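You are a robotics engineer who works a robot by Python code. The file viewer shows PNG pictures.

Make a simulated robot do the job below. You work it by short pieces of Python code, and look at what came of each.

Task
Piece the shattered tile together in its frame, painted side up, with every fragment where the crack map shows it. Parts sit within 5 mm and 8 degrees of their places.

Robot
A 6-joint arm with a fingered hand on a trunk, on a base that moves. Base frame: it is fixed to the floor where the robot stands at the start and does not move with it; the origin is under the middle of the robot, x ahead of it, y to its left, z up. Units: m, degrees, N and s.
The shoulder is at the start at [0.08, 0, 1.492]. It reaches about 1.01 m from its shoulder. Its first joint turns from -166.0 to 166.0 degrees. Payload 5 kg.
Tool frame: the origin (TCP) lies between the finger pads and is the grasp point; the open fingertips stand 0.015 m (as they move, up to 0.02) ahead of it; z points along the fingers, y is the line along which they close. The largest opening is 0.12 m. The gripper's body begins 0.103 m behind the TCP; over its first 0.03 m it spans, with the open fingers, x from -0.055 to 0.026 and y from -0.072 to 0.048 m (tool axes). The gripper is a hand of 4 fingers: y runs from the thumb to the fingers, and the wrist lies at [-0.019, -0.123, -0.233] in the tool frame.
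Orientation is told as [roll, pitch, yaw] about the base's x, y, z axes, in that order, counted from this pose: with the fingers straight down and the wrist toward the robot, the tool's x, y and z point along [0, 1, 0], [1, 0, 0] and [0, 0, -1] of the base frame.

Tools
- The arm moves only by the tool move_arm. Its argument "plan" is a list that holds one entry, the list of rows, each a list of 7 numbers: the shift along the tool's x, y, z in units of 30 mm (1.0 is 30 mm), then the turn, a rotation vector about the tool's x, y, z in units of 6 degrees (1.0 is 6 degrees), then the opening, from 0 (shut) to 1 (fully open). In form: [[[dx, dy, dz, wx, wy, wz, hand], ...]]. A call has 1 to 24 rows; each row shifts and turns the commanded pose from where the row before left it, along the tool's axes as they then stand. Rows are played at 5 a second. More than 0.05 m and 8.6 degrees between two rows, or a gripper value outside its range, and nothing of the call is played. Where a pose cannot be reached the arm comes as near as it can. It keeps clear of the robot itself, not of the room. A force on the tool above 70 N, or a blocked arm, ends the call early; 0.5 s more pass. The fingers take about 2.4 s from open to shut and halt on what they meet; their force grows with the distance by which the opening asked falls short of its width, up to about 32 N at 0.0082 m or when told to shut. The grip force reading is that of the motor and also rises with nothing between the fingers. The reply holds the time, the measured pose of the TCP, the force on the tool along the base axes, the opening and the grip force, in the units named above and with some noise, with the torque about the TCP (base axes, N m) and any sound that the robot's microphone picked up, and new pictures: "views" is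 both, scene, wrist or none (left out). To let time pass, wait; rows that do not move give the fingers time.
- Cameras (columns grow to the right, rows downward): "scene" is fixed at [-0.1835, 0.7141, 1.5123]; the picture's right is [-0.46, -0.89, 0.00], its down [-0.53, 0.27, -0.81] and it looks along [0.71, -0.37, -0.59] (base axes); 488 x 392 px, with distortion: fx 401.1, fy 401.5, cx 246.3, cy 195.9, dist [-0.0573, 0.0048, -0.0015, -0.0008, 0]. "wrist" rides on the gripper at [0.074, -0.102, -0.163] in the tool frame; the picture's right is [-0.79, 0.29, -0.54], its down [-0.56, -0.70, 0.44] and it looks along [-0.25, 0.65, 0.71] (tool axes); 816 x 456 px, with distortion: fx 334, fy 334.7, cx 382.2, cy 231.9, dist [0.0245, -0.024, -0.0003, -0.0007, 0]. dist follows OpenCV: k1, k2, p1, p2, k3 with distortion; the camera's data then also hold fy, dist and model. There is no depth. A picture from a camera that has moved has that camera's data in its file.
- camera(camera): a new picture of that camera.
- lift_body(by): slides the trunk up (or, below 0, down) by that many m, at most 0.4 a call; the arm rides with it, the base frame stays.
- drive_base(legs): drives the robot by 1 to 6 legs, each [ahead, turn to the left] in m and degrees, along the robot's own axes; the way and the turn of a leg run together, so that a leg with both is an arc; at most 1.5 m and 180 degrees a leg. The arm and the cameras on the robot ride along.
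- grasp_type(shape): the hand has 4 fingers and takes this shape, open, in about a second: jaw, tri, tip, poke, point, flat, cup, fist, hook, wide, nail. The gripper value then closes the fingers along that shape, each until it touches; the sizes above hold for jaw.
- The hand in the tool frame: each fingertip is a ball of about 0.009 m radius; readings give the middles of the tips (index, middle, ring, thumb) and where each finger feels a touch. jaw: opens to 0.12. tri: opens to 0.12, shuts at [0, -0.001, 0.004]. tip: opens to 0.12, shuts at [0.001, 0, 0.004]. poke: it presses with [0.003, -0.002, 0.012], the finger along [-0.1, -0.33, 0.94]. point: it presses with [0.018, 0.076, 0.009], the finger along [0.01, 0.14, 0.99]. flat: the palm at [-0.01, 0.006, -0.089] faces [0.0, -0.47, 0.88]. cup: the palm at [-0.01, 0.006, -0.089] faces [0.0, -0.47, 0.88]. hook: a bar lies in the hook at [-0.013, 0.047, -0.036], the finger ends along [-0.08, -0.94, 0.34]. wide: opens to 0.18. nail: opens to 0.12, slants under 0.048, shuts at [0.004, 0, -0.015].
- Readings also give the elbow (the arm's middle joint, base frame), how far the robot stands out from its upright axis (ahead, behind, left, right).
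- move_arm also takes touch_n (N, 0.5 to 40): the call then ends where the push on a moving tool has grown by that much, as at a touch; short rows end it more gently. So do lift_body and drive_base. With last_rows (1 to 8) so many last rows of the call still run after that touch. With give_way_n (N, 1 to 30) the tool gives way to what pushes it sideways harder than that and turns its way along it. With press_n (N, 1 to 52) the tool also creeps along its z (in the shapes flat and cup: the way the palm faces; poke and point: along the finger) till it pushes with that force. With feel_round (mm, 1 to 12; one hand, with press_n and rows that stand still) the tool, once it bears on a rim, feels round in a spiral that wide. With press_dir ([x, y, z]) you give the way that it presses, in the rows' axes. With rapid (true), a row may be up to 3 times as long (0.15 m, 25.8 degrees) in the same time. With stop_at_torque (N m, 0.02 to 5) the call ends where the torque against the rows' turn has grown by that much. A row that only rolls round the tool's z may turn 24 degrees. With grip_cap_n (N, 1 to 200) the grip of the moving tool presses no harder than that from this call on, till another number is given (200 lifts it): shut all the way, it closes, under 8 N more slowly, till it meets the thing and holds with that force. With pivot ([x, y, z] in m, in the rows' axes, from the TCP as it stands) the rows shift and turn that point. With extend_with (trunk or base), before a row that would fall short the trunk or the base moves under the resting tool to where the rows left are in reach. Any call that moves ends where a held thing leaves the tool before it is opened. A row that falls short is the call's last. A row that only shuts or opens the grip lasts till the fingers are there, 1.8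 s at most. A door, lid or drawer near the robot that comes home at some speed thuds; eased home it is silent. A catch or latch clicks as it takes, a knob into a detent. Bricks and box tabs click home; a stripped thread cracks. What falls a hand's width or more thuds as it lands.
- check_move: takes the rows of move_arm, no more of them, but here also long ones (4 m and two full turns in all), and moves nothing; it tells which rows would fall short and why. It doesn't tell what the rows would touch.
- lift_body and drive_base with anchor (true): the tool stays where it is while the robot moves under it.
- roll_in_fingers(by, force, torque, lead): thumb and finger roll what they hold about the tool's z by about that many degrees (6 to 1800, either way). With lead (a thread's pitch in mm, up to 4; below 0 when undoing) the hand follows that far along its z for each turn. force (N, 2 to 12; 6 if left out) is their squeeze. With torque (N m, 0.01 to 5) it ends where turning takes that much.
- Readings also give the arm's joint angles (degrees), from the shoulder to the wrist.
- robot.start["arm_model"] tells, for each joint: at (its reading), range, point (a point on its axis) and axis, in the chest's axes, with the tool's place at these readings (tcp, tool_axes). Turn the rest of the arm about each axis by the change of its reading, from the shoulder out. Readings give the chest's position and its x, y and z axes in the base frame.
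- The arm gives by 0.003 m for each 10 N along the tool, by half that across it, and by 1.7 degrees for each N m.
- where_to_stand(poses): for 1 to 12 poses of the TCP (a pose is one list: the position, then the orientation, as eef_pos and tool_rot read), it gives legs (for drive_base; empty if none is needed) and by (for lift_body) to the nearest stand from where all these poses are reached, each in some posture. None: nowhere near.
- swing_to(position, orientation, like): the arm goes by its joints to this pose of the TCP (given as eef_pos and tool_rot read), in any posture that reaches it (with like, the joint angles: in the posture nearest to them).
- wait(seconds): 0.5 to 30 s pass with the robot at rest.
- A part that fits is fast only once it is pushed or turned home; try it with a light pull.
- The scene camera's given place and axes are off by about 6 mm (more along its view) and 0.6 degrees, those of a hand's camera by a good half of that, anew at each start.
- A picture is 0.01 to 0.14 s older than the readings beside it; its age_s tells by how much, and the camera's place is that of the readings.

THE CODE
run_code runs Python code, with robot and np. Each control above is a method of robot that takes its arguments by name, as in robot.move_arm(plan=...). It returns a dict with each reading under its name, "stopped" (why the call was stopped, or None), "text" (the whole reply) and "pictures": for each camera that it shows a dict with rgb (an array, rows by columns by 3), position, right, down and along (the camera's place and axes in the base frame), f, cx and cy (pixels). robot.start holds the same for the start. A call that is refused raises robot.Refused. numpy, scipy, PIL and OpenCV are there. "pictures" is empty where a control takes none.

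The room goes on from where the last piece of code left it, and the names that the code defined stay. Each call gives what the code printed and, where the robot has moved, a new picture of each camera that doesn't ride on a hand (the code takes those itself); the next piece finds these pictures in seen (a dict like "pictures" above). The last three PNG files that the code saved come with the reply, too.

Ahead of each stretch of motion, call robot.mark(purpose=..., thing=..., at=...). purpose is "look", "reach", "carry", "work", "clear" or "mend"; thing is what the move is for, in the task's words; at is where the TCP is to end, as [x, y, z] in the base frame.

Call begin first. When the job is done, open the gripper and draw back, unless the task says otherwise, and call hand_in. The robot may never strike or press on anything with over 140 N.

Request:
begin()

```text
The code runs in /workdir/runs/start0.
t: 0.0
eef_pos: [0.6195, -0.2013, 1.1594]
tool_rot: [-0.1, 0.0, 0.0]
contact_force: [-0.5, -0.5, 0.4]
moment: [0.0, 0.0, -0.01]
finger_gap: 0.1197
finger_force: 0.1
shape: jaw
fingertips: [[0.0075, 0.0678, 0.004], [-0.0136, 0.0689, 0.005], [-0.0366, 0.069, -0.0005], [-0.0001, -0.069, 0.0021]]
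joint angles: [27.9, 28.4, 0.0, 112.7, 17.1, -106.7, -17.9]
elbow: [0.2808, -0.106, 1.1517]
trunk travel left (down, up): [-0.771, 0.069]
robot x, y, heading: [-0.0032, -0.0014, 0.2]
stands out: [0.711, 0.296, 0.338, 0.338]
chest position: [0.0002, -0.0009, 1.4923]
chest axes: [[1.0, 0.0, -0.0001], [0.0, 1.0, 0.0001], [0.0001, -0.0001, 1.0]]
at 0 s; pictures: scene
```

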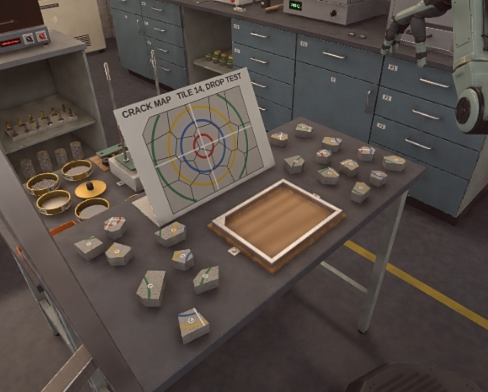

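```python
import json
from PIL import Image
s=robot.start
for k,v in s.items():
    if k!='pictures': print(k, v)
print(s['pictures'].keys())
for k,p in s['pictures'].items():
    print(k,{a:b for a,b in p.items() if a!='rgb'})
r=robot.camera(camera='wrist')
print(r['text'])
p=r['pictures']['wrist']
print({a:b for a,b in p.items() if a!='rgb'})
Image.fromarray(p['rgb']).save('w0.png')
sc=s['pictures']['scene']['rgb']
Image.fromarray(sc).resize((488*3,392*3),Image.LANCZOS).save('s0.png')
```

```text
stopped None
text t: 0.0
eef_pos: [0.6195, -0.2013, 1.1594]
tool_rot: [-0.1, 0.0, 0.0]
contact_force: [-0.5, -0.5, 0.4]
moment: [0.0, 0.0, -0.01]
finger_gap: 0.1197
finger_force: 0.1
shape: jaw
fingertips: [[0.0075, 0.0678, 0.004], [-0.0136, 0.0689, 0.005], [-0.0366, 0.069, -0.0005], [-0.0001, -0.069, 0.0021]]
joint angles: [27.9, 28.4, 0.0, 112.7, 17.1, -106.7, -17.9]
elbow: [0.2808, -0.106, 1.1517]
trunk travel left (down, up): [-0.771, 0.069]
robot x, y, heading: [-0.0032, -0.0014, 0.2]
stands out: [0.711, 0.296, 0.338, 0.338]
chest position: [0.0002, -0.0009, 1.4923]
chest axes: [[1.0, 0.0, -0.0001], [0.0, 1.0, 0.0001], [0.0001, -0.0001, 1.0]]
t 0.0
eef_pos [0.6195, -0.2013, 1.1594]
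tool_rot [-0.1, 0.0, 0.0]
contact_force [-0.5, -0.5, 0.4]
moment [0.0, 0.0, -0.01]
finger_gap 0.1197
finger_force 0.1
shape jaw
fingertips [[0.0075, 0.0678, 0.004], [-0.0136, 0.0689, 0.005], [-0.0366, 0.069, -0.0005], [-0.0001, -0.069, 0.0021]]
joint angles [27.9, 28.4, 0.0, 112.7, 17.1, -106.7, -17.9]
elbow [0.2808, -0.106, 1.1517]
trunk travel left (down, up) [-0.771, 0.069]
robot x, y, heading [-0.0032, -0.0014, 0.2]
stands out [0.711, 0.296, 0.338, 0.338]
chest position [0.0002, -0.0009, 1.4923]
chest axes [[1.0, 0.0, -0.0001], [0.0, 1.0, 0.0001], [0.0001, -0.0001, 1.0]]
arm_model {'at': [27.91, 28.36, 0.0, 112.71, 17.09, -106.69, -17.89], 'range': [[-164.0, 164.0], [-66.0, 124.0], [0.0, 0.0], [2.0, 147.0], [-164.0, 164.0], [-115.0, 115.0], [-172.0, 172.0]], 'point': [[0.0799, 0.0001, 0.1051], [0.0799, 0.0001, 0.0001], [0.1311, -0.0271, -0.1074], [0.2809, -0.1064, -0.3397], [0.3679, -0.1525, -0.2795], [0.4962, -0.2204, -0.0996], [0.5383, -0.2204, -0.1555]], 'axis': [[0.0001, -0.0001, -1.0], [-0.4681, -0.8837, 0.0], [0.0, 0.0, 0.0], [-0.4681, -0.8837, 0.0], [0.5552, -0.294, 0.778], [-0.2454, -0.9517, -0.1846], [0.6018, -0.0003, -0.7986]], 'slides': [False, False, False, False, False, False, False], 'tcp': [0.6191, -0.2011, -0.3326], 'tool_axes': [[0.0001, 1.0, -0.0003], [1.0, -0.0001, 0.0], [0.0, -0.0003, -1.0]]}
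dict_keys(['scene', 'wrist'])
scene {'position': array([-0.1835,  0.7141,  1.5123]), 'right': array([-0.4634, -0.8862,  0.    ]), 'down': array([-0.5252,  0.2746, -0.8054]), 'along': array([ 0.7137, -0.3732, -0.5927]), 'f': 401.1, 'cx': 246.3, 'cy': 195.9, 'fy': 401.5, 'dist': array([-0.0573,  0.0048, -0.0015, -0.0008,  0.    ]), 'model': 'radial', 'age_s': 0.094}
wrist {'position': array([ 0.5176, -0.1272,  1.3229]), 'right': array([ 0.289 , -0.7883,  0.5431]), 'down': array([-0.6993, -0.5613, -0.4426]), 'along': array([ 0.6537, -0.2519, -0.7135]), 'f': 334.0, 'cx': 382.2, 'cy': 231.9, 'fy': 334.7, 'dist': array([ 0.0245, -0.024 , -0.0003, -0.0007,  0.    ]), 'model': 'radial', 'age_s': 0.122}
taken
{'position': array([ 0.5176, -0.1272,  1.3229]), 'right': array([ 0.289 , -0.7883,  0.5431]), 'down': array([-0.6993, -0.5613, -0.4426]), 'along': array([ 0.6537, -0.2519, -0.7135]), 'f': 334.0, 'cx': 382.2, 'cy': 231.9, 'fy': 334.7, 'dist': array([ 0.0245, -0.024 , -0.0003, -0.0007,  0.    ]), 'model': 'radial', 'age_s': 0.122}
at 0 s; pictures: w0.png, s0.png
```

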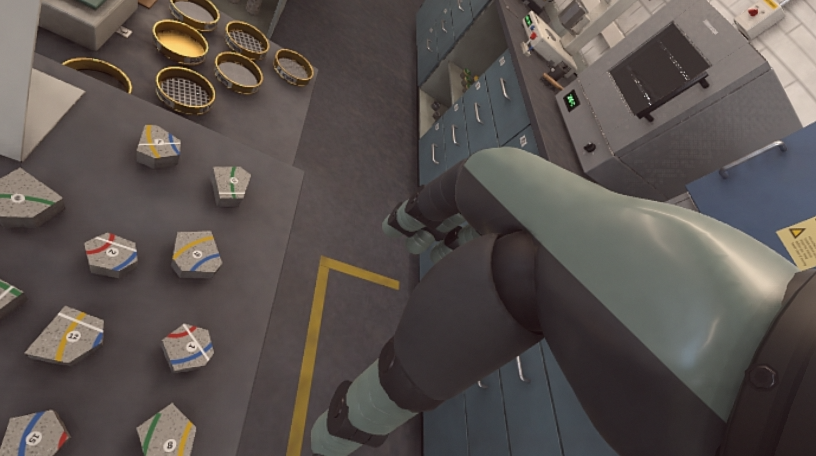

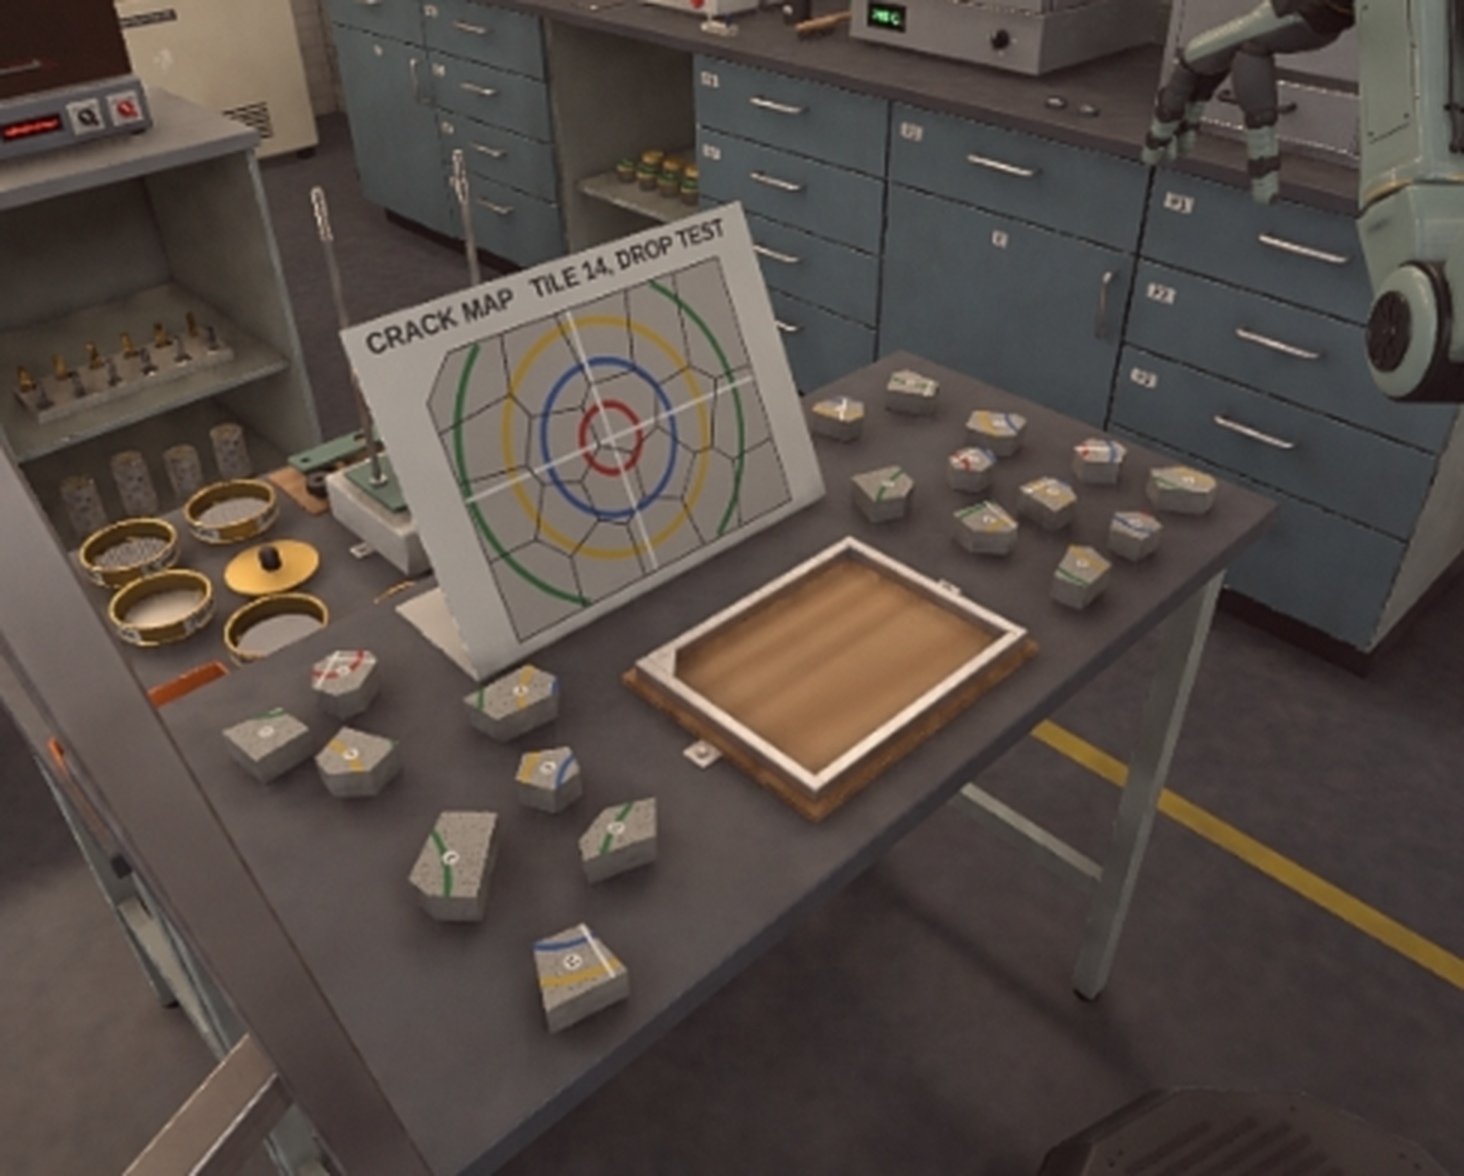

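```python
import cv2
from scipy.spatial.transform import Rotation as Rot
from scipy.optimize import least_squares
def Kof(p): return np.array([[p['f'],0,p['cx']],[0,p['fy'],p['cy']],[0,0,1.]])
def Rof(p):
    R=np.array([p['right'],p['down'],p['along']],float).T
    U,_,V=np.linalg.svd(R); return U@V
def rays(p,uv):
    uv=np.array(uv,float).reshape(-1,1,2)
    n=cv2.undistortPoints(uv,Kof(p),np.array(p['dist'],float)).reshape(-1,2)
    d=np.c_[n,np.ones(len(n))]@Rof(p).T
    return d/np.linalg.norm(d,axis=1,keepdims=True)
def proj(p,X):
    X=np.array(X,float).reshape(-1,3)
    Xc=(X-p['position'])@Rof(p)
    uv,_=cv2.projectPoints(Xc,np.zeros(3),np.zeros(3),Kof(p),np.array(p['dist'],float))
    return uv.reshape(-1,2)
def onz(p,uv,z):
    d=rays(p,uv); t=(z-p['position'][2])/d[:,2]
    return p['position']+d*t[:,None]
def tri(obs):
    A=np.zeros((3,3));b=np.zeros(3)
    for p,uv in obs:
        d=rays(p,uv)[0]; M=np.eye(3)-np.outer(d,d); A+=M; b+=M@p['position']
    X=np.linalg.solve(A,b)
    return X,[np.linalg.norm(proj(p,X)[0]-uv) for p,uv in obs]
def shot(cam,n=6):
    ps=[robot.camera(camera=cam)['pictures'][cam] for i in range(n)]
    p=dict(ps[-1]); p['rgb']=np.mean([q['rgb'].astype(np.float32) for q in ps],0)
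    for k in ['position','right','down','along']: p[k]=np.mean([q[k] for q in ps],0)
    return p
def save(a,name,sc=1):
    a=np.clip(a,0,255).astype(np.uint8)
    if sc!=1: a=cv2.resize(a,None,fx=sc,fy=sc,interpolation=cv2.INTER_CUBIC)
    Image.fromarray(a).save(name)
S0=shot('scene',16); W0=shot('wrist',8)
print(robot.camera(camera='wrist')['text'])
pairs={'7':((159,143),(840,410)),'6':((233,181),(912,383)),'4':((197,254),(996,423)),'2':((112,252),(970,461)),'1':((192,347),(1100,455)),'12':((73,336),(1048,492)),'8':((170,444),(1183,482)),'15':((33,438),(1137,522)),'9':((18,198),(884,484))}
for k,(a,b) in pairs.items():
    print(k,tri([(W0,np.array(a)),(S0,(np.array(b)+.5)/3-.5)]))
save(S0['rgb'][60:235,105:285]*1.3,'map.png',7)
save(W0['rgb'][100:456,0:320]*1.2,'w0.png',3)
```

```text
taken
7 (array([0.81570934, 0.0658783 , 0.88342876]), [np.float64(0.8644450704169988), np.float64(0.3525952143658653)])
6 (array([ 0.82744096, -0.03706491,  0.88790739]), [np.float64(0.41274596579325384), np.float64(0.17489138689028785)])
4 (array([ 0.70659712, -0.06542647,  0.887145  ]), [np.float64(1.2230304443839362), np.float64(0.4690793521439871)])
2 (array([0.66050587, 0.00343197, 0.88267032]), [np.float64(0.7563534204989897), np.float64(0.2710100647612475)])
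1 (array([ 0.61148738, -0.12708423,  0.88130713]), [np.float64(0.9660452925387467), np.float64(0.33649517676571183)])
12 (array([ 0.5737825 , -0.02861125,  0.88361316]), [np.float64(1.240163225156221), np.float64(0.39742111384329354)])
8 (array([ 0.52707992, -0.16304066,  0.88352437]), [np.float64(0.5507054530231924), np.float64(0.16803762919968307)])
15 (array([ 0.49025816, -0.063708  ,  0.88724966]), [np.float64(2.966485760059439), np.float64(0.8475904271421532)])
9 (array([0.66204217, 0.10723885, 0.88226001]), [np.float64(2.0524937367361273), np.float64(0.7172702627399573)])
at 0 s; pictures: map.png, w0.png
```

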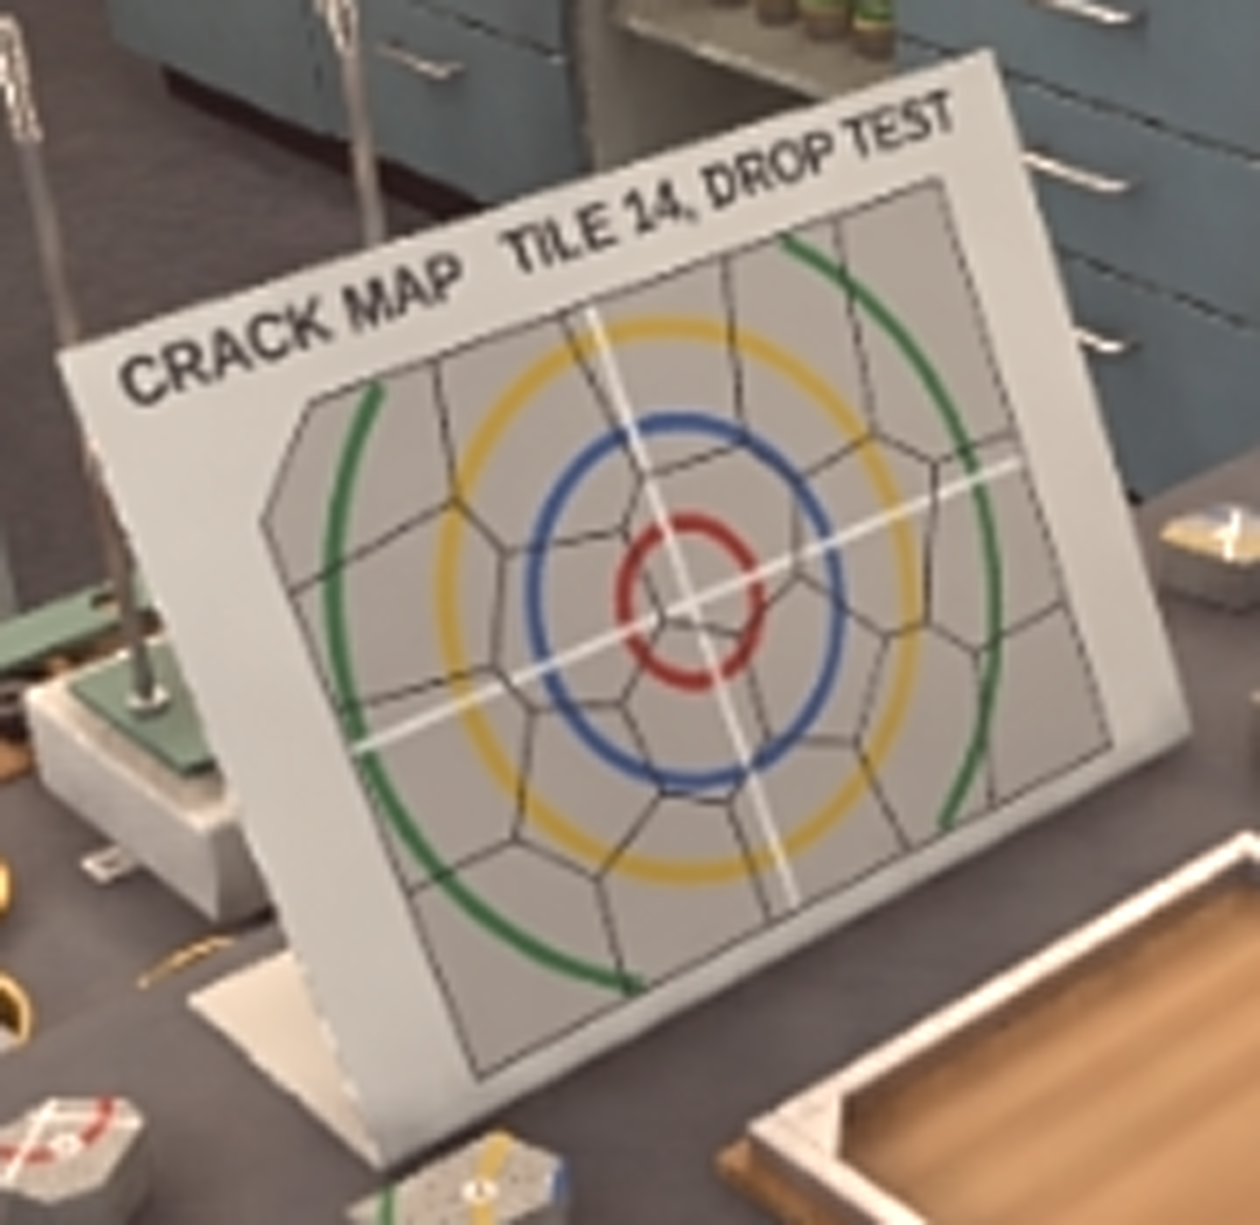

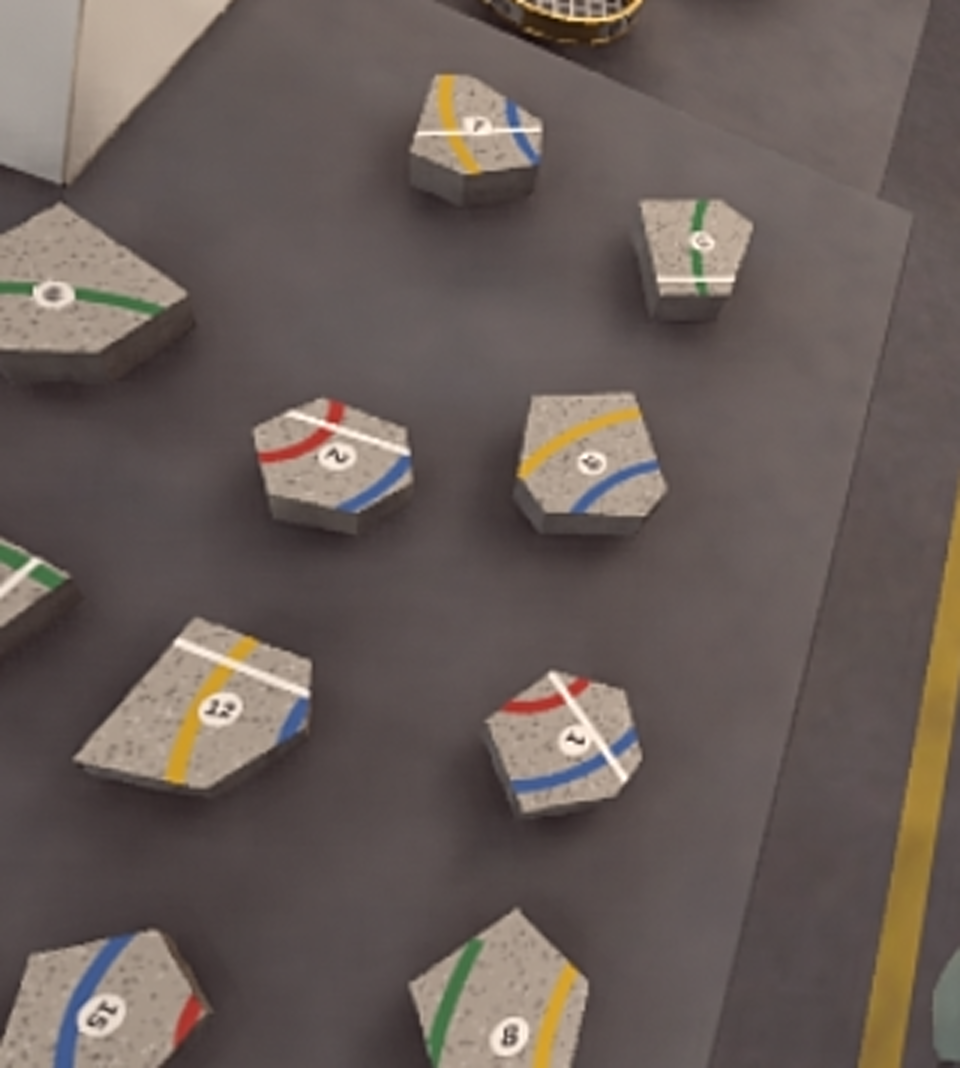

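```python
def ortho(p,z,x0,x1,y0,y1,res=0.001):
    # image up = +x, right = -y
    xs=np.arange(x1,x0,-res); ys=np.arange(y1,y0,-res)
    Y,X=np.meshgrid(ys,xs)
    P=np.stack([X,Y,np.full_like(X,z)],-1).reshape(-1,3)
    Xc=(P-p['position'])@Rof(p)
    zz=np.maximum(Xc[:,2],1e-3)
    a=Xc[:,0]/zz;b=Xc[:,1]/zz;r2=a*a+b*b
    k1,k2,p1,p2,k3=p['dist']
    f=1+k1*r2+k2*r2*r2
    u=p['f']*(a*f+2*p1*a*b+p2*(r2+2*a*a))+p['cx']; v=p['fy']*(b*f+p1*(r2+2*b*b)+2*p2*a*b)+p['cy']
    bad=(Xc[:,2]<=0.01)|(r2>2.6)
    u[bad]=-10
    return cv2.remap(p['rgb'].astype(np.float32),u.reshape(X.shape).astype(np.float32),v.reshape(X.shape).astype(np.float32),cv2.INTER_CUBIC)
def grid(im,x0,x1,y0,y1,res,step=0.05):
    im=np.clip(im,0,255).astype(np.uint8).copy()
    for x in np.arange(np.ceil(x0/step)*step,x1,step):
        r=int(round((x1-x)/res)); cv2.line(im,(0,r),(12,r),(0,255,255),1); cv2.putText(im,'%.2f'%x,(14,r+4),0,0.4,(0,255,255),1)
    for y in np.arange(np.ceil(y0/step)*step,y1,step):
        c=int(round((y1-y)/res)); cv2.line(im,(c,0),(c,12),(0,255,255),1); cv2.putText(im,'%.2f'%y,(c-15,24),0,0.4,(0,255,255),1)
    return im
b=(0.2,0.95,-0.3,0.95)
o=ortho(S0,0.884,*b,res=0.0008)
save(grid(o*1.3,*b,0.0008),'o.png')
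c=np.array([[480,1080],[1113,748],[938,178],[244,421]],float)
c=(c+.5)/7-.5+[105,60]
print(c)
```

```text
[[173.14285714 213.85714286]
 [263.57142857 166.42857143]
 [238.57142857  85.        ]
 [139.42857143 119.71428571]]
at 0 s; pictures: o.png
```

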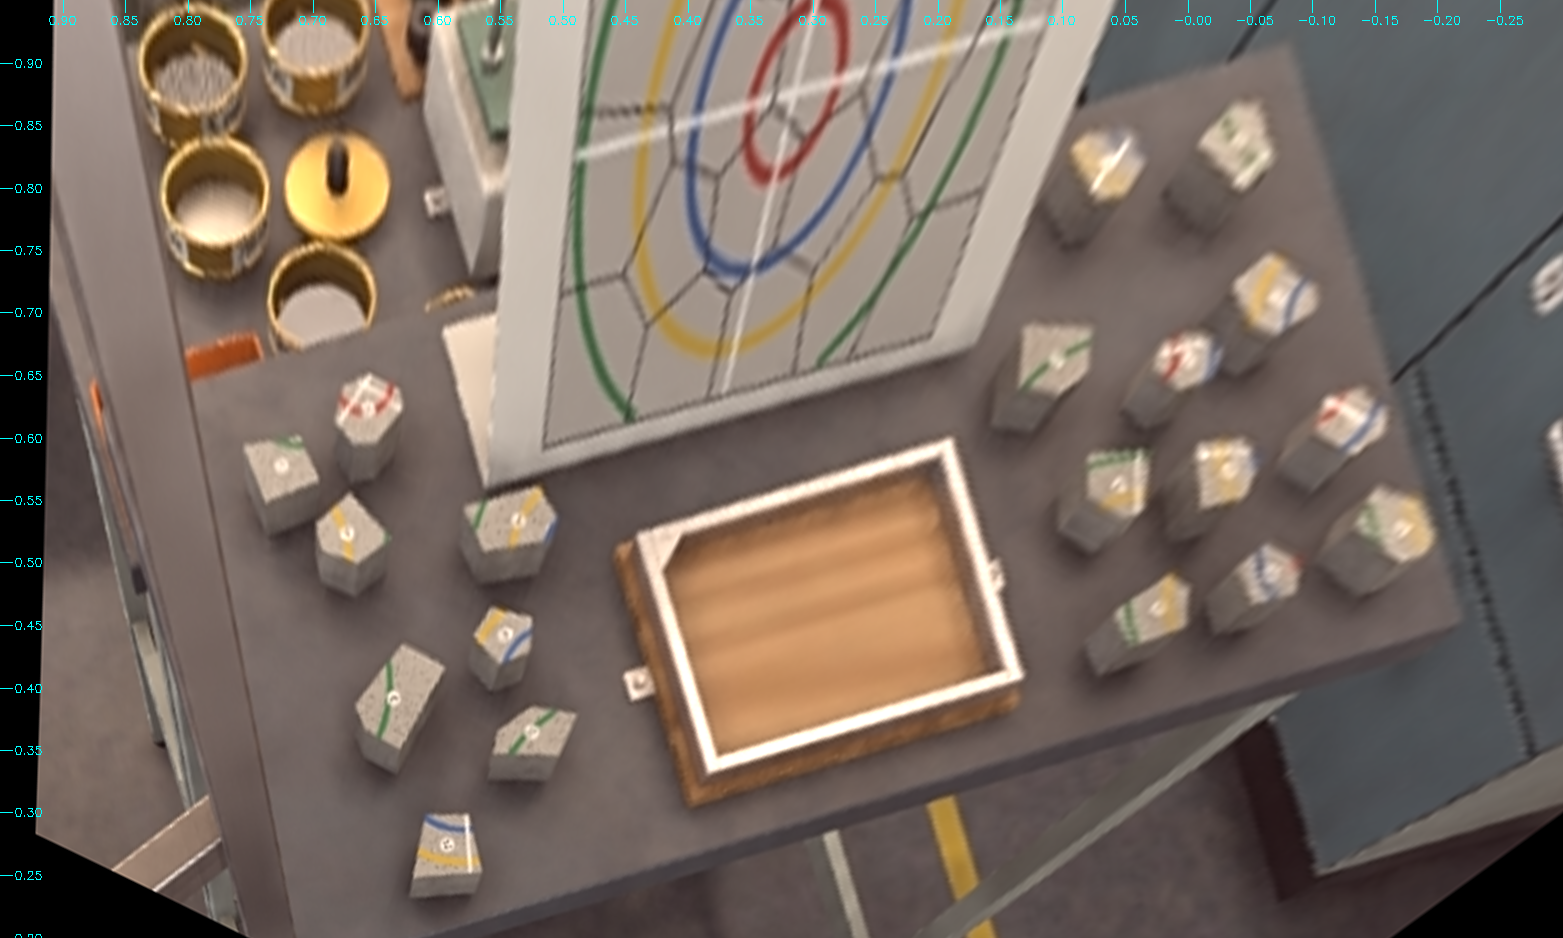

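```python
S0=shot('scene',40)
# pose of the map plane with unknown aspect
def fit_rect(c,p):
    def res(x):
        R=Rot.from_rotvec(x[:3]).as_matrix(); h=x[6]
        P=np.array([[-.5,-h/2,0],[.5,-h/2,0],[.5,h/2,0],[-.5,h/2,0]])*0.36
        return (proj(p,P@R.T+x[3:6])-c).ravel()
    R0=np.array([[0.29,-0.96,0],[0.45,0.13,0.88],[0,0,0]]);R0[2]=np.cross(R0[0],R0[1])
    return least_squares(res,np.r_[Rot.from_matrix(R0.T).as_rotvec(),0.7,0.36,1.0,0.75])
f=fit_rect(c,S0);print(f.x,f.fun,Rot.from_rotvec(f.x[:3]).as_matrix())
def und(p,uv): return cv2.undistortPoints(np.array(uv,float).reshape(-1,1,2),Kof(p),np.array(p['dist'],float)).reshape(-1,2)
def dist_px(p,n):
    a,b=n[...,0],n[...,1];r2=a*a+b*b;k1,k2,p1,p2,k3=p['dist'];f=1+k1*r2+k2*r2*r2
    return np.stack([p['f']*(a*f+2*p1*a*b+p2*(r2+2*a*a))+p['cx'],p['fy']*(b*f+p1*(r2+2*b*b)+2*p2*a*b)+p['cy']],-1)
Wm,Hm=240,180
Hs=cv2.getPerspectiveTransform(np.float32([[-Wm/2,-Hm/2],[Wm/2,-Hm/2],[Wm/2,Hm/2],[-Wm/2,Hm/2]]),np.float32(und(S0,c)))
def rect_map(p,H,k=5,ex=130,ey=100):
    X,Y=np.meshgrid(np.arange(-ex,ex,1/k),np.arange(ey,-ey,-1/k))
    q=np.stack([X,Y,np.ones_like(X)],-1)@H.T
    uv=dist_px(p,q[...,:2]/q[...,2:]).astype(np.float32)
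    return cv2.remap(p['rgb'].astype(np.float32),uv[...,0],uv[...,1],cv2.INTER_CUBIC)
M0=rect_map(S0,Hs)
save(M0*1.4,'map.png')
save(S0['rgb'][170:285,195:355]*1.3,'fr.png',8)
save(S0['rgb'][205:355,60:230]*1.4,'left.png',7)
```

```text
[ 0.97999315 -0.7175501  -1.13541286  0.78831813  0.33263174  0.93132022
  0.75305738] [ 0.6538097  -0.2091744  -0.54145468  0.11660498  0.57501663  0.09749502
 -0.66607471  0.01812976] [[ 0.28754596  0.4023052  -0.86917654]
 [-0.95771793  0.11160518 -0.2651804 ]
 [-0.00967884  0.90867751  0.41738652]]
at 0 s; pictures: map.png, fr.png, left.png
```

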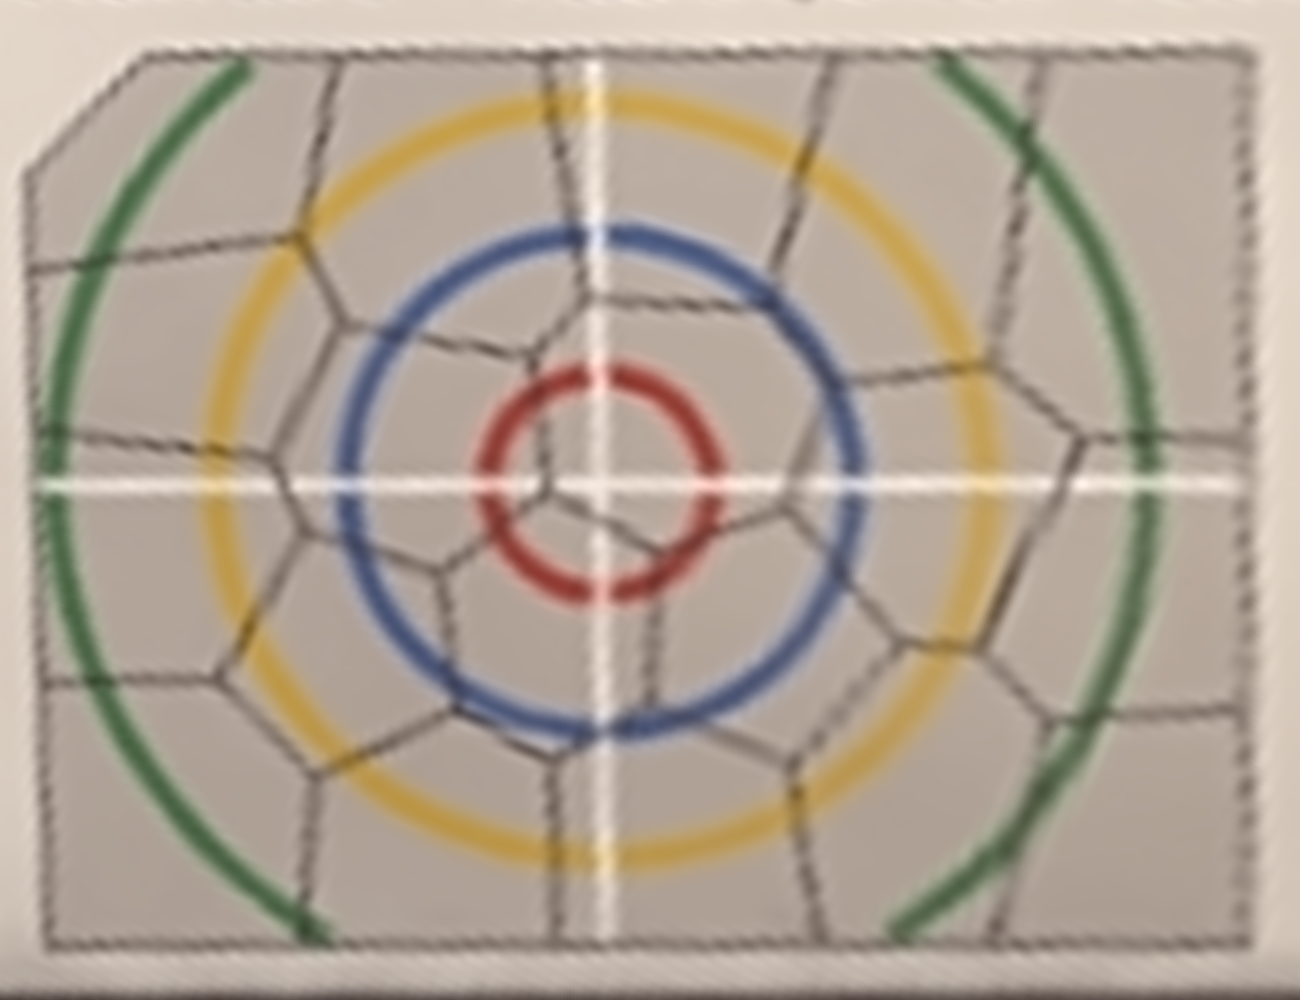

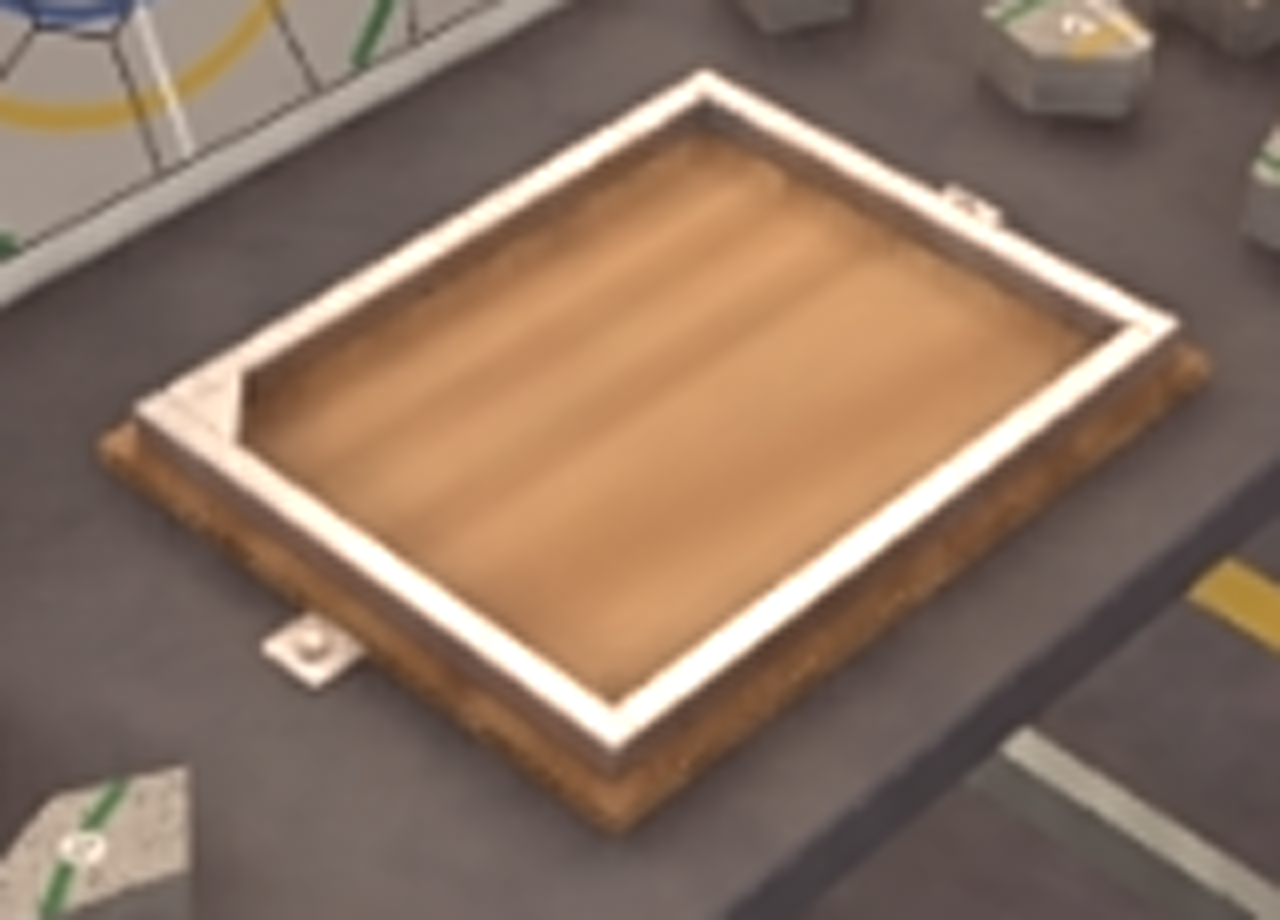

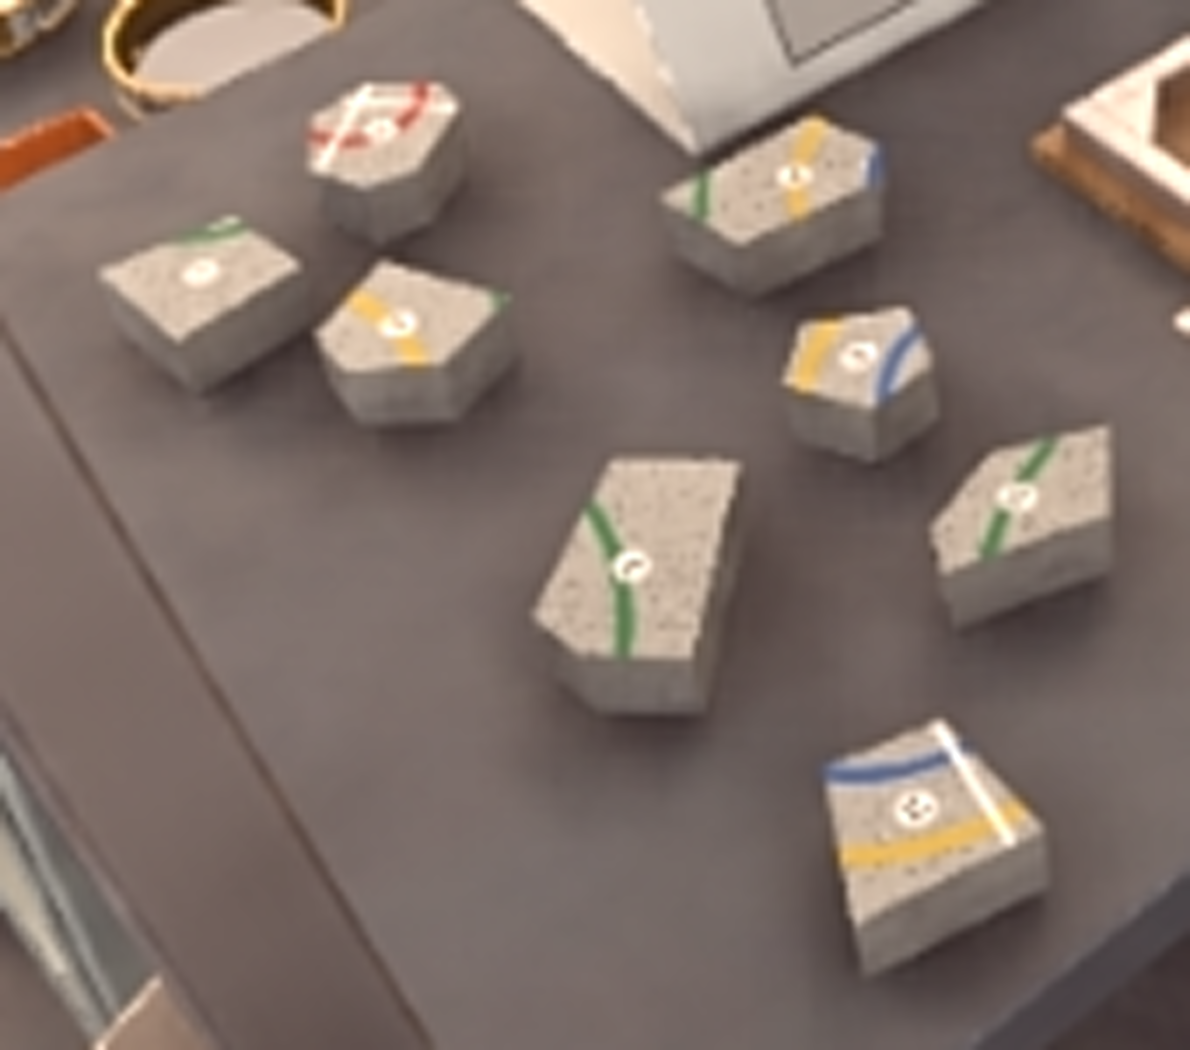

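```python
from scipy.ndimage import map_coordinates, gaussian_filter
Vp=dict(T0=(145,55),T1=(337,55),T2=(548,52),T3=(833,52),T4=(1040,52),TR=(1250,50),L0=(28,175),L1=(30,270),L2=(35,430),L3=(42,683),BL=(50,945),B1=(303,945),B2=(557,945),B3=(822,945),B4=(995,945),BR=(1248,945),R1=(1248,440),R2=(1245,710),
a=(298,236),b=(346,326),c=(530,357),d=(588,298),e=(770,305),f=(830,385),g=(992,366),h=(1083,438),i=(272,458),j=(305,532),k=(440,572),l=(547,492),m=(660,552),n=(785,510),o=(903,643),p=(978,652),q=(1050,722),r=(218,680),s=(316,775),t=(455,710),u=(553,760),v=(650,705),w=(793,765))
CELL={k:v.split(',') for k,v in dict(A='T0,T1,a,L1,L0',B='T1,T2,d,c,b,a',C='T2,T3,e,d',D='T3,T4,g,f,e',E='T4,TR,R1,h,g',F='L1,a,b,i,L2',G='b,c,l,k,j,i',H='c,d,e,f,n,m,l',I='f,g,h,p,o,n',J='h,R1,R2,q,p',K='L2,i,j,r,L3',L='j,k,t,s,r',M='k,l,m,v,u,t',N='m,n,o,w,v',O='o,p,q,B4,B3,w',P='q,R2,BR,B4',Q='L3,r,s,B1,BL',R='s,t,u,B2,B1',S='u,v,w,B3,B2').items()}
def px2mm(p): p=np.array(p,float); return np.stack([p[...,0]/5-130,100-p[...,1]/5],-1)
def hom(H,P):
    q=np.c_[np.array(P,float).reshape(-1,2),np.ones(np.array(P).size//2)]@H.T; return q[:,:2]/q[:,2:]
c2=px2mm([[50,945],[1248,945],[1250,50],[23,55]])
H1=cv2.getPerspectiveTransform(np.float32([[-120,-90],[120,-90],[120,90],[-120,90]]),np.float32(c2))
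Hs1=Hs@H1
V={k:hom(np.linalg.inv(H1),px2mm(v))[0] for k,v in Vp.items()}
EDG={}
for cn,vs in CELL.items():
    for a,b in zip(vs,vs[1:]+vs[:1]): EDG.setdefault(tuple(sorted((a,b))),[]).append(cn)
names=list(CELL)
# Voronoi check
def vres(x):
    Sd=dict(zip(names,x.reshape(-1,2)));r=[]
    for (a,b),cs in EDG.items():
        if len(cs)==2:
            s1,s2=Sd[cs[0]],Sd[cs[1]];n=(s2-s1)/np.linalg.norm(s2-s1)
            r+= [n@(V[a]-(s1+s2)/2),n@(V[b]-(s1+s2)/2)]
    return np.array(r)
x0=np.array([np.mean([V[v] for v in CELL[n]],0) for n in names]).ravel()
fv=least_squares(vres,x0);print(np.std(fv.fun),np.abs(fv.fun).max());print(fv.x.reshape(-1,2).round(1))
print({k:v.round(1).tolist() for k,v in V.items()})
```

```text
0.3326012103482295 0.8008186453449344
[[-92.1  69.9]
 [-36.6  56.9]
 [ 10.2  63.6]
 [ 51.   52.8]
 [ 94.9  45.8]
 [-87.2  32.3]
 [-45.9   9.5]
 [  7.   17. ]
 [ 56.9  -1. ]
 [ 94.6 -19.6]
 [-92.2  -9.6]
 [-58.7 -29.7]
 [-18.8 -25.6]
 [ 23.  -28.5]
 [ 54.8 -57. ]
 [ 97.7 -67.2]
 [-91.2 -61.4]
 [-41.9 -65.6]
 [  5.9 -64.9]]
{'T0': [-96.0, 89.9], 'T1': [-58.3, 89.7], 'T2': [-17.0, 90.2], 'T3': [38.7, 89.9], 'T4': [79.1, 89.8], 'TR': [120.0, 90.0], 'L0': [-119.7, 66.2], 'L1': [-119.9, 47.3], 'L2': [-119.9, 15.2], 'L3': [-120.0, -36.1], 'BL': [-120.0, -90.0], 'B1': [-69.1, -90.0], 'B2': [-18.1, -90.0], 'B3': [35.0, -90.0], 'B4': [69.5, -90.0], 'BR': [120.0, -90.0], 'R1': [119.8, 12.6], 'R2': [119.3, -41.9], 'a': [-66.8, 53.9], 'b': [-57.7, 35.9], 'c': [-21.5, 29.6], 'd': [-9.9, 41.4], 'e': [25.9, 39.9], 'f': [37.6, 23.9], 'g': [69.5, 27.6], 'h': [87.3, 13.1], 'i': [-73.0, 9.5], 'j': [-66.8, -5.5], 'k': [-40.1, -13.7], 'l': [-18.6, 2.5], 'm': [3.6, -9.7], 'n': [28.4, -1.2], 'o': [51.6, -28.2], 'p': [66.4, -30.0], 'q': [80.7, -44.3], 'r': [-84.8, -35.5], 's':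 [-65.7, -55.0], 't': [-37.7, -41.7], 'u': [-18.3, -52.0], 'v': [1.2, -40.7], 'w': [29.5, -53.0]}
at 0 s; pictures: none, as the robot has not moved
```

```python
from scipy.special import erf
def Phi(x): return 0.5*(1+erf(x/np.sqrt(2)))
def band(d,w,s): return Phi((d+w/2)/s)-Phi((d-w/2)/s)
def verts_from(seeds,W=240,H=180,ch=24):
    Sd=dict(zip(names,seeds)); out={}
    for v in Vp:
        cs=[c for c in names if v in CELL[c]]
        A=[];b=[]
        for c in cs[1:]:
            A.append(Sd[c]-Sd[cs[0]]); b.append((Sd[c]@Sd[c]-Sd[cs[0]]@Sd[cs[0]])/2)
        if v[0]=='T' : A.append([0,1]);b.append(H/2)
        if v[0]=='B' : A.append([0,1]);b.append(-H/2)
        if v[0]=='L' or v=='BL': A.append([1,0]);b.append(-W/2)
        if v[0]=='R' or v in('TR','BR'): A.append([1,0]);b.append(W/2)
        if v in('T0','L0'): A.append([-1,1]);b.append(W/2+H/2-ch)
        out[v]=np.linalg.solve(np.array(A,float),np.array(b,float))
    return out
class MapFit:
    def __init__(s,p,H0,mask=None,step=1):
        s.p=p;s.H0=H0
        h,w=p['rgb'].shape[:2]
        U,Vv=np.meshgrid(np.arange(0,w,step),np.arange(0,h,step)); uv=np.c_[U.ravel(),Vv.ravel()].astype(float)
        n=und(p,uv); q=hom(np.linalg.inv(H0),n)
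        ok=(abs(q[:,0])<124.5)&(abs(q[:,1])<94)
        if mask is not None: ok&=mask[Vv.ravel(),U.ravel()]
        s.uv=uv[ok].astype(int);s.q=q[ok]; s.I=p['rgb'][s.uv[:,1],s.uv[:,0]]
        s.Ju=hom(np.linalg.inv(H0),und(p,s.uv+[1,0]))-s.q; s.Jv=hom(np.linalg.inv(H0),und(p,s.uv+[0,1]))-s.q
    def res(s,g,l):
        # g: seeds(38), cx,cy, radii(4), H, chamfer, wring, wline ; l: homog(8), sigma
        seeds=g[:38].reshape(-1,2);c=g[38:40];rad=g[40:44];Ht,ch,wr,wl=g[44:48]
        Hh=np.eye(3)+np.array([[l[0]/100,l[1]/100,l[2]],[l[3]/100,l[4]/100,l[5]],[l[6]/1e4,l[7]/1e4,0]])
        q=hom(Hh,s.q);sg=l[8]
        def sig(n): return sg*np.sqrt((s.Ju*n).sum(-1)**2+(s.Jv*n).sum(-1)**2)
        Vs=verts_from(seeds,240,Ht,ch)
        ink=np.zeros(len(q))
        for (a,b) in EDG:
            A,B=Vs[a],Vs[b];L=np.linalg.norm(B-A);t=(B-A)/L;n=np.array([-t[1],t[0]])
            d=(q-A)@n;al=(q-A)@t
            m=(abs(d)<7)&(al>-4)&(al<L+4)
            sn=sg*np.sqrt((s.Ju[m]@n)**2+(s.Jv[m]@n)**2)
            ink[m]+=band(d[m],0.8,sn)*Phi(al[m]/sn)*Phi((L-al[m])/sn)
        sx=sig(np.array([1,0]));sy=sig(np.array([0,1]));nd=np.array([-1,1])/2**.5
        ins=band(q[:,0],240,sx)*band(q[:,1],Ht,sy)*Phi(((120+Ht/2-ch)/2**.5-q@nd)/sig(nd))
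        dq=q-c;r=np.linalg.norm(dq,axis=1);sr=sig(dq/r[:,None])
        wh=1-(1-band(dq[:,0],wl,sx))*(1-band(dq[:,1],wl,sy));wh*=ins
        rings=[band(r-R,wr,sr)*ins*(1-wh) for R in rad]
        rs=np.sum(rings,0)
        B=np.array([np.ones(len(q)),ins,wh,ink*(1-rs-wh),ink*rs,ink*wh]+rings).T
        X,Y=s.q[:,0]/120,s.q[:,1]/90
        B=np.c_[B,X,Y,X*Y,X*X,Y*Y,Y**3]
        co=np.linalg.solve(B.T@B+1e-6*np.eye(B.shape[1]),B.T@s.I)
        s.model=B@co
        return (s.model-s.I).ravel()
mf=MapFit(S0,Hs1)
g0=np.r_[fv.x,-8.5,3.5,22.5,49.5,76,107,180,24,5,3]
l0=np.r_[np.zeros(8),0.55]
import time;t0=time.time()
ff=least_squares(lambda x:mf.res(x[:48],x[48:]),np.r_[g0,l0],loss='soft_l1',f_scale=6,max_nfev=25,diff_step=None,x_scale=1.0)
print(time.time()-t0,np.std(ff.fun));G=ff.x[:48];print(G[:38].reshape(-1,2).round(1),G[38:].round(2),ff.x[48:].round(2))
V1=verts_from(G[:38].reshape(-1,2),240,G[44],G[45])
print(max(np.linalg.norm(V1[k]-V[k]) for k in V))
mf.res(ff.x[:48],ff.x[48:])
im=S0['rgb'].copy(); im[mf.uv[:,1],mf.uv[:,0]]=mf.model
save(np.hstack([im[75:220,135:270],S0['rgb'][75:220,135:270]])*1.4,'map.png',5)
```

```text
45.28196597099304 4.658456974893021
[[-91.8  69.2]
 [-36.9  56.7]
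 [  9.8  64.1]
 [ 51.1  53.1]
 [ 95.2  46. ]
 [-87.2  33.3]
 [-45.7  10.2]
 [  7.   16.6]
 [ 56.9  -0.8]
 [ 94.4 -19.5]
 [-92.2 -10.1]
 [-58.6 -30. ]
 [-18.4 -25.5]
 [ 22.9 -27.7]
 [ 55.  -56.3]
 [ 97.5 -66.6]
 [-91.4 -60.6]
 [-41.6 -65.4]
 [  5.3 -64.4]] [ -8.03   4.18  21.96  50.    76.03 108.06 180.3   23.96   4.78   2.49] [-0.06 -0.17  0.08  0.02  0.08  0.12 -0.07 -0.16  0.48]
1.2161178104742265
at 0 s; pictures: map.png
```

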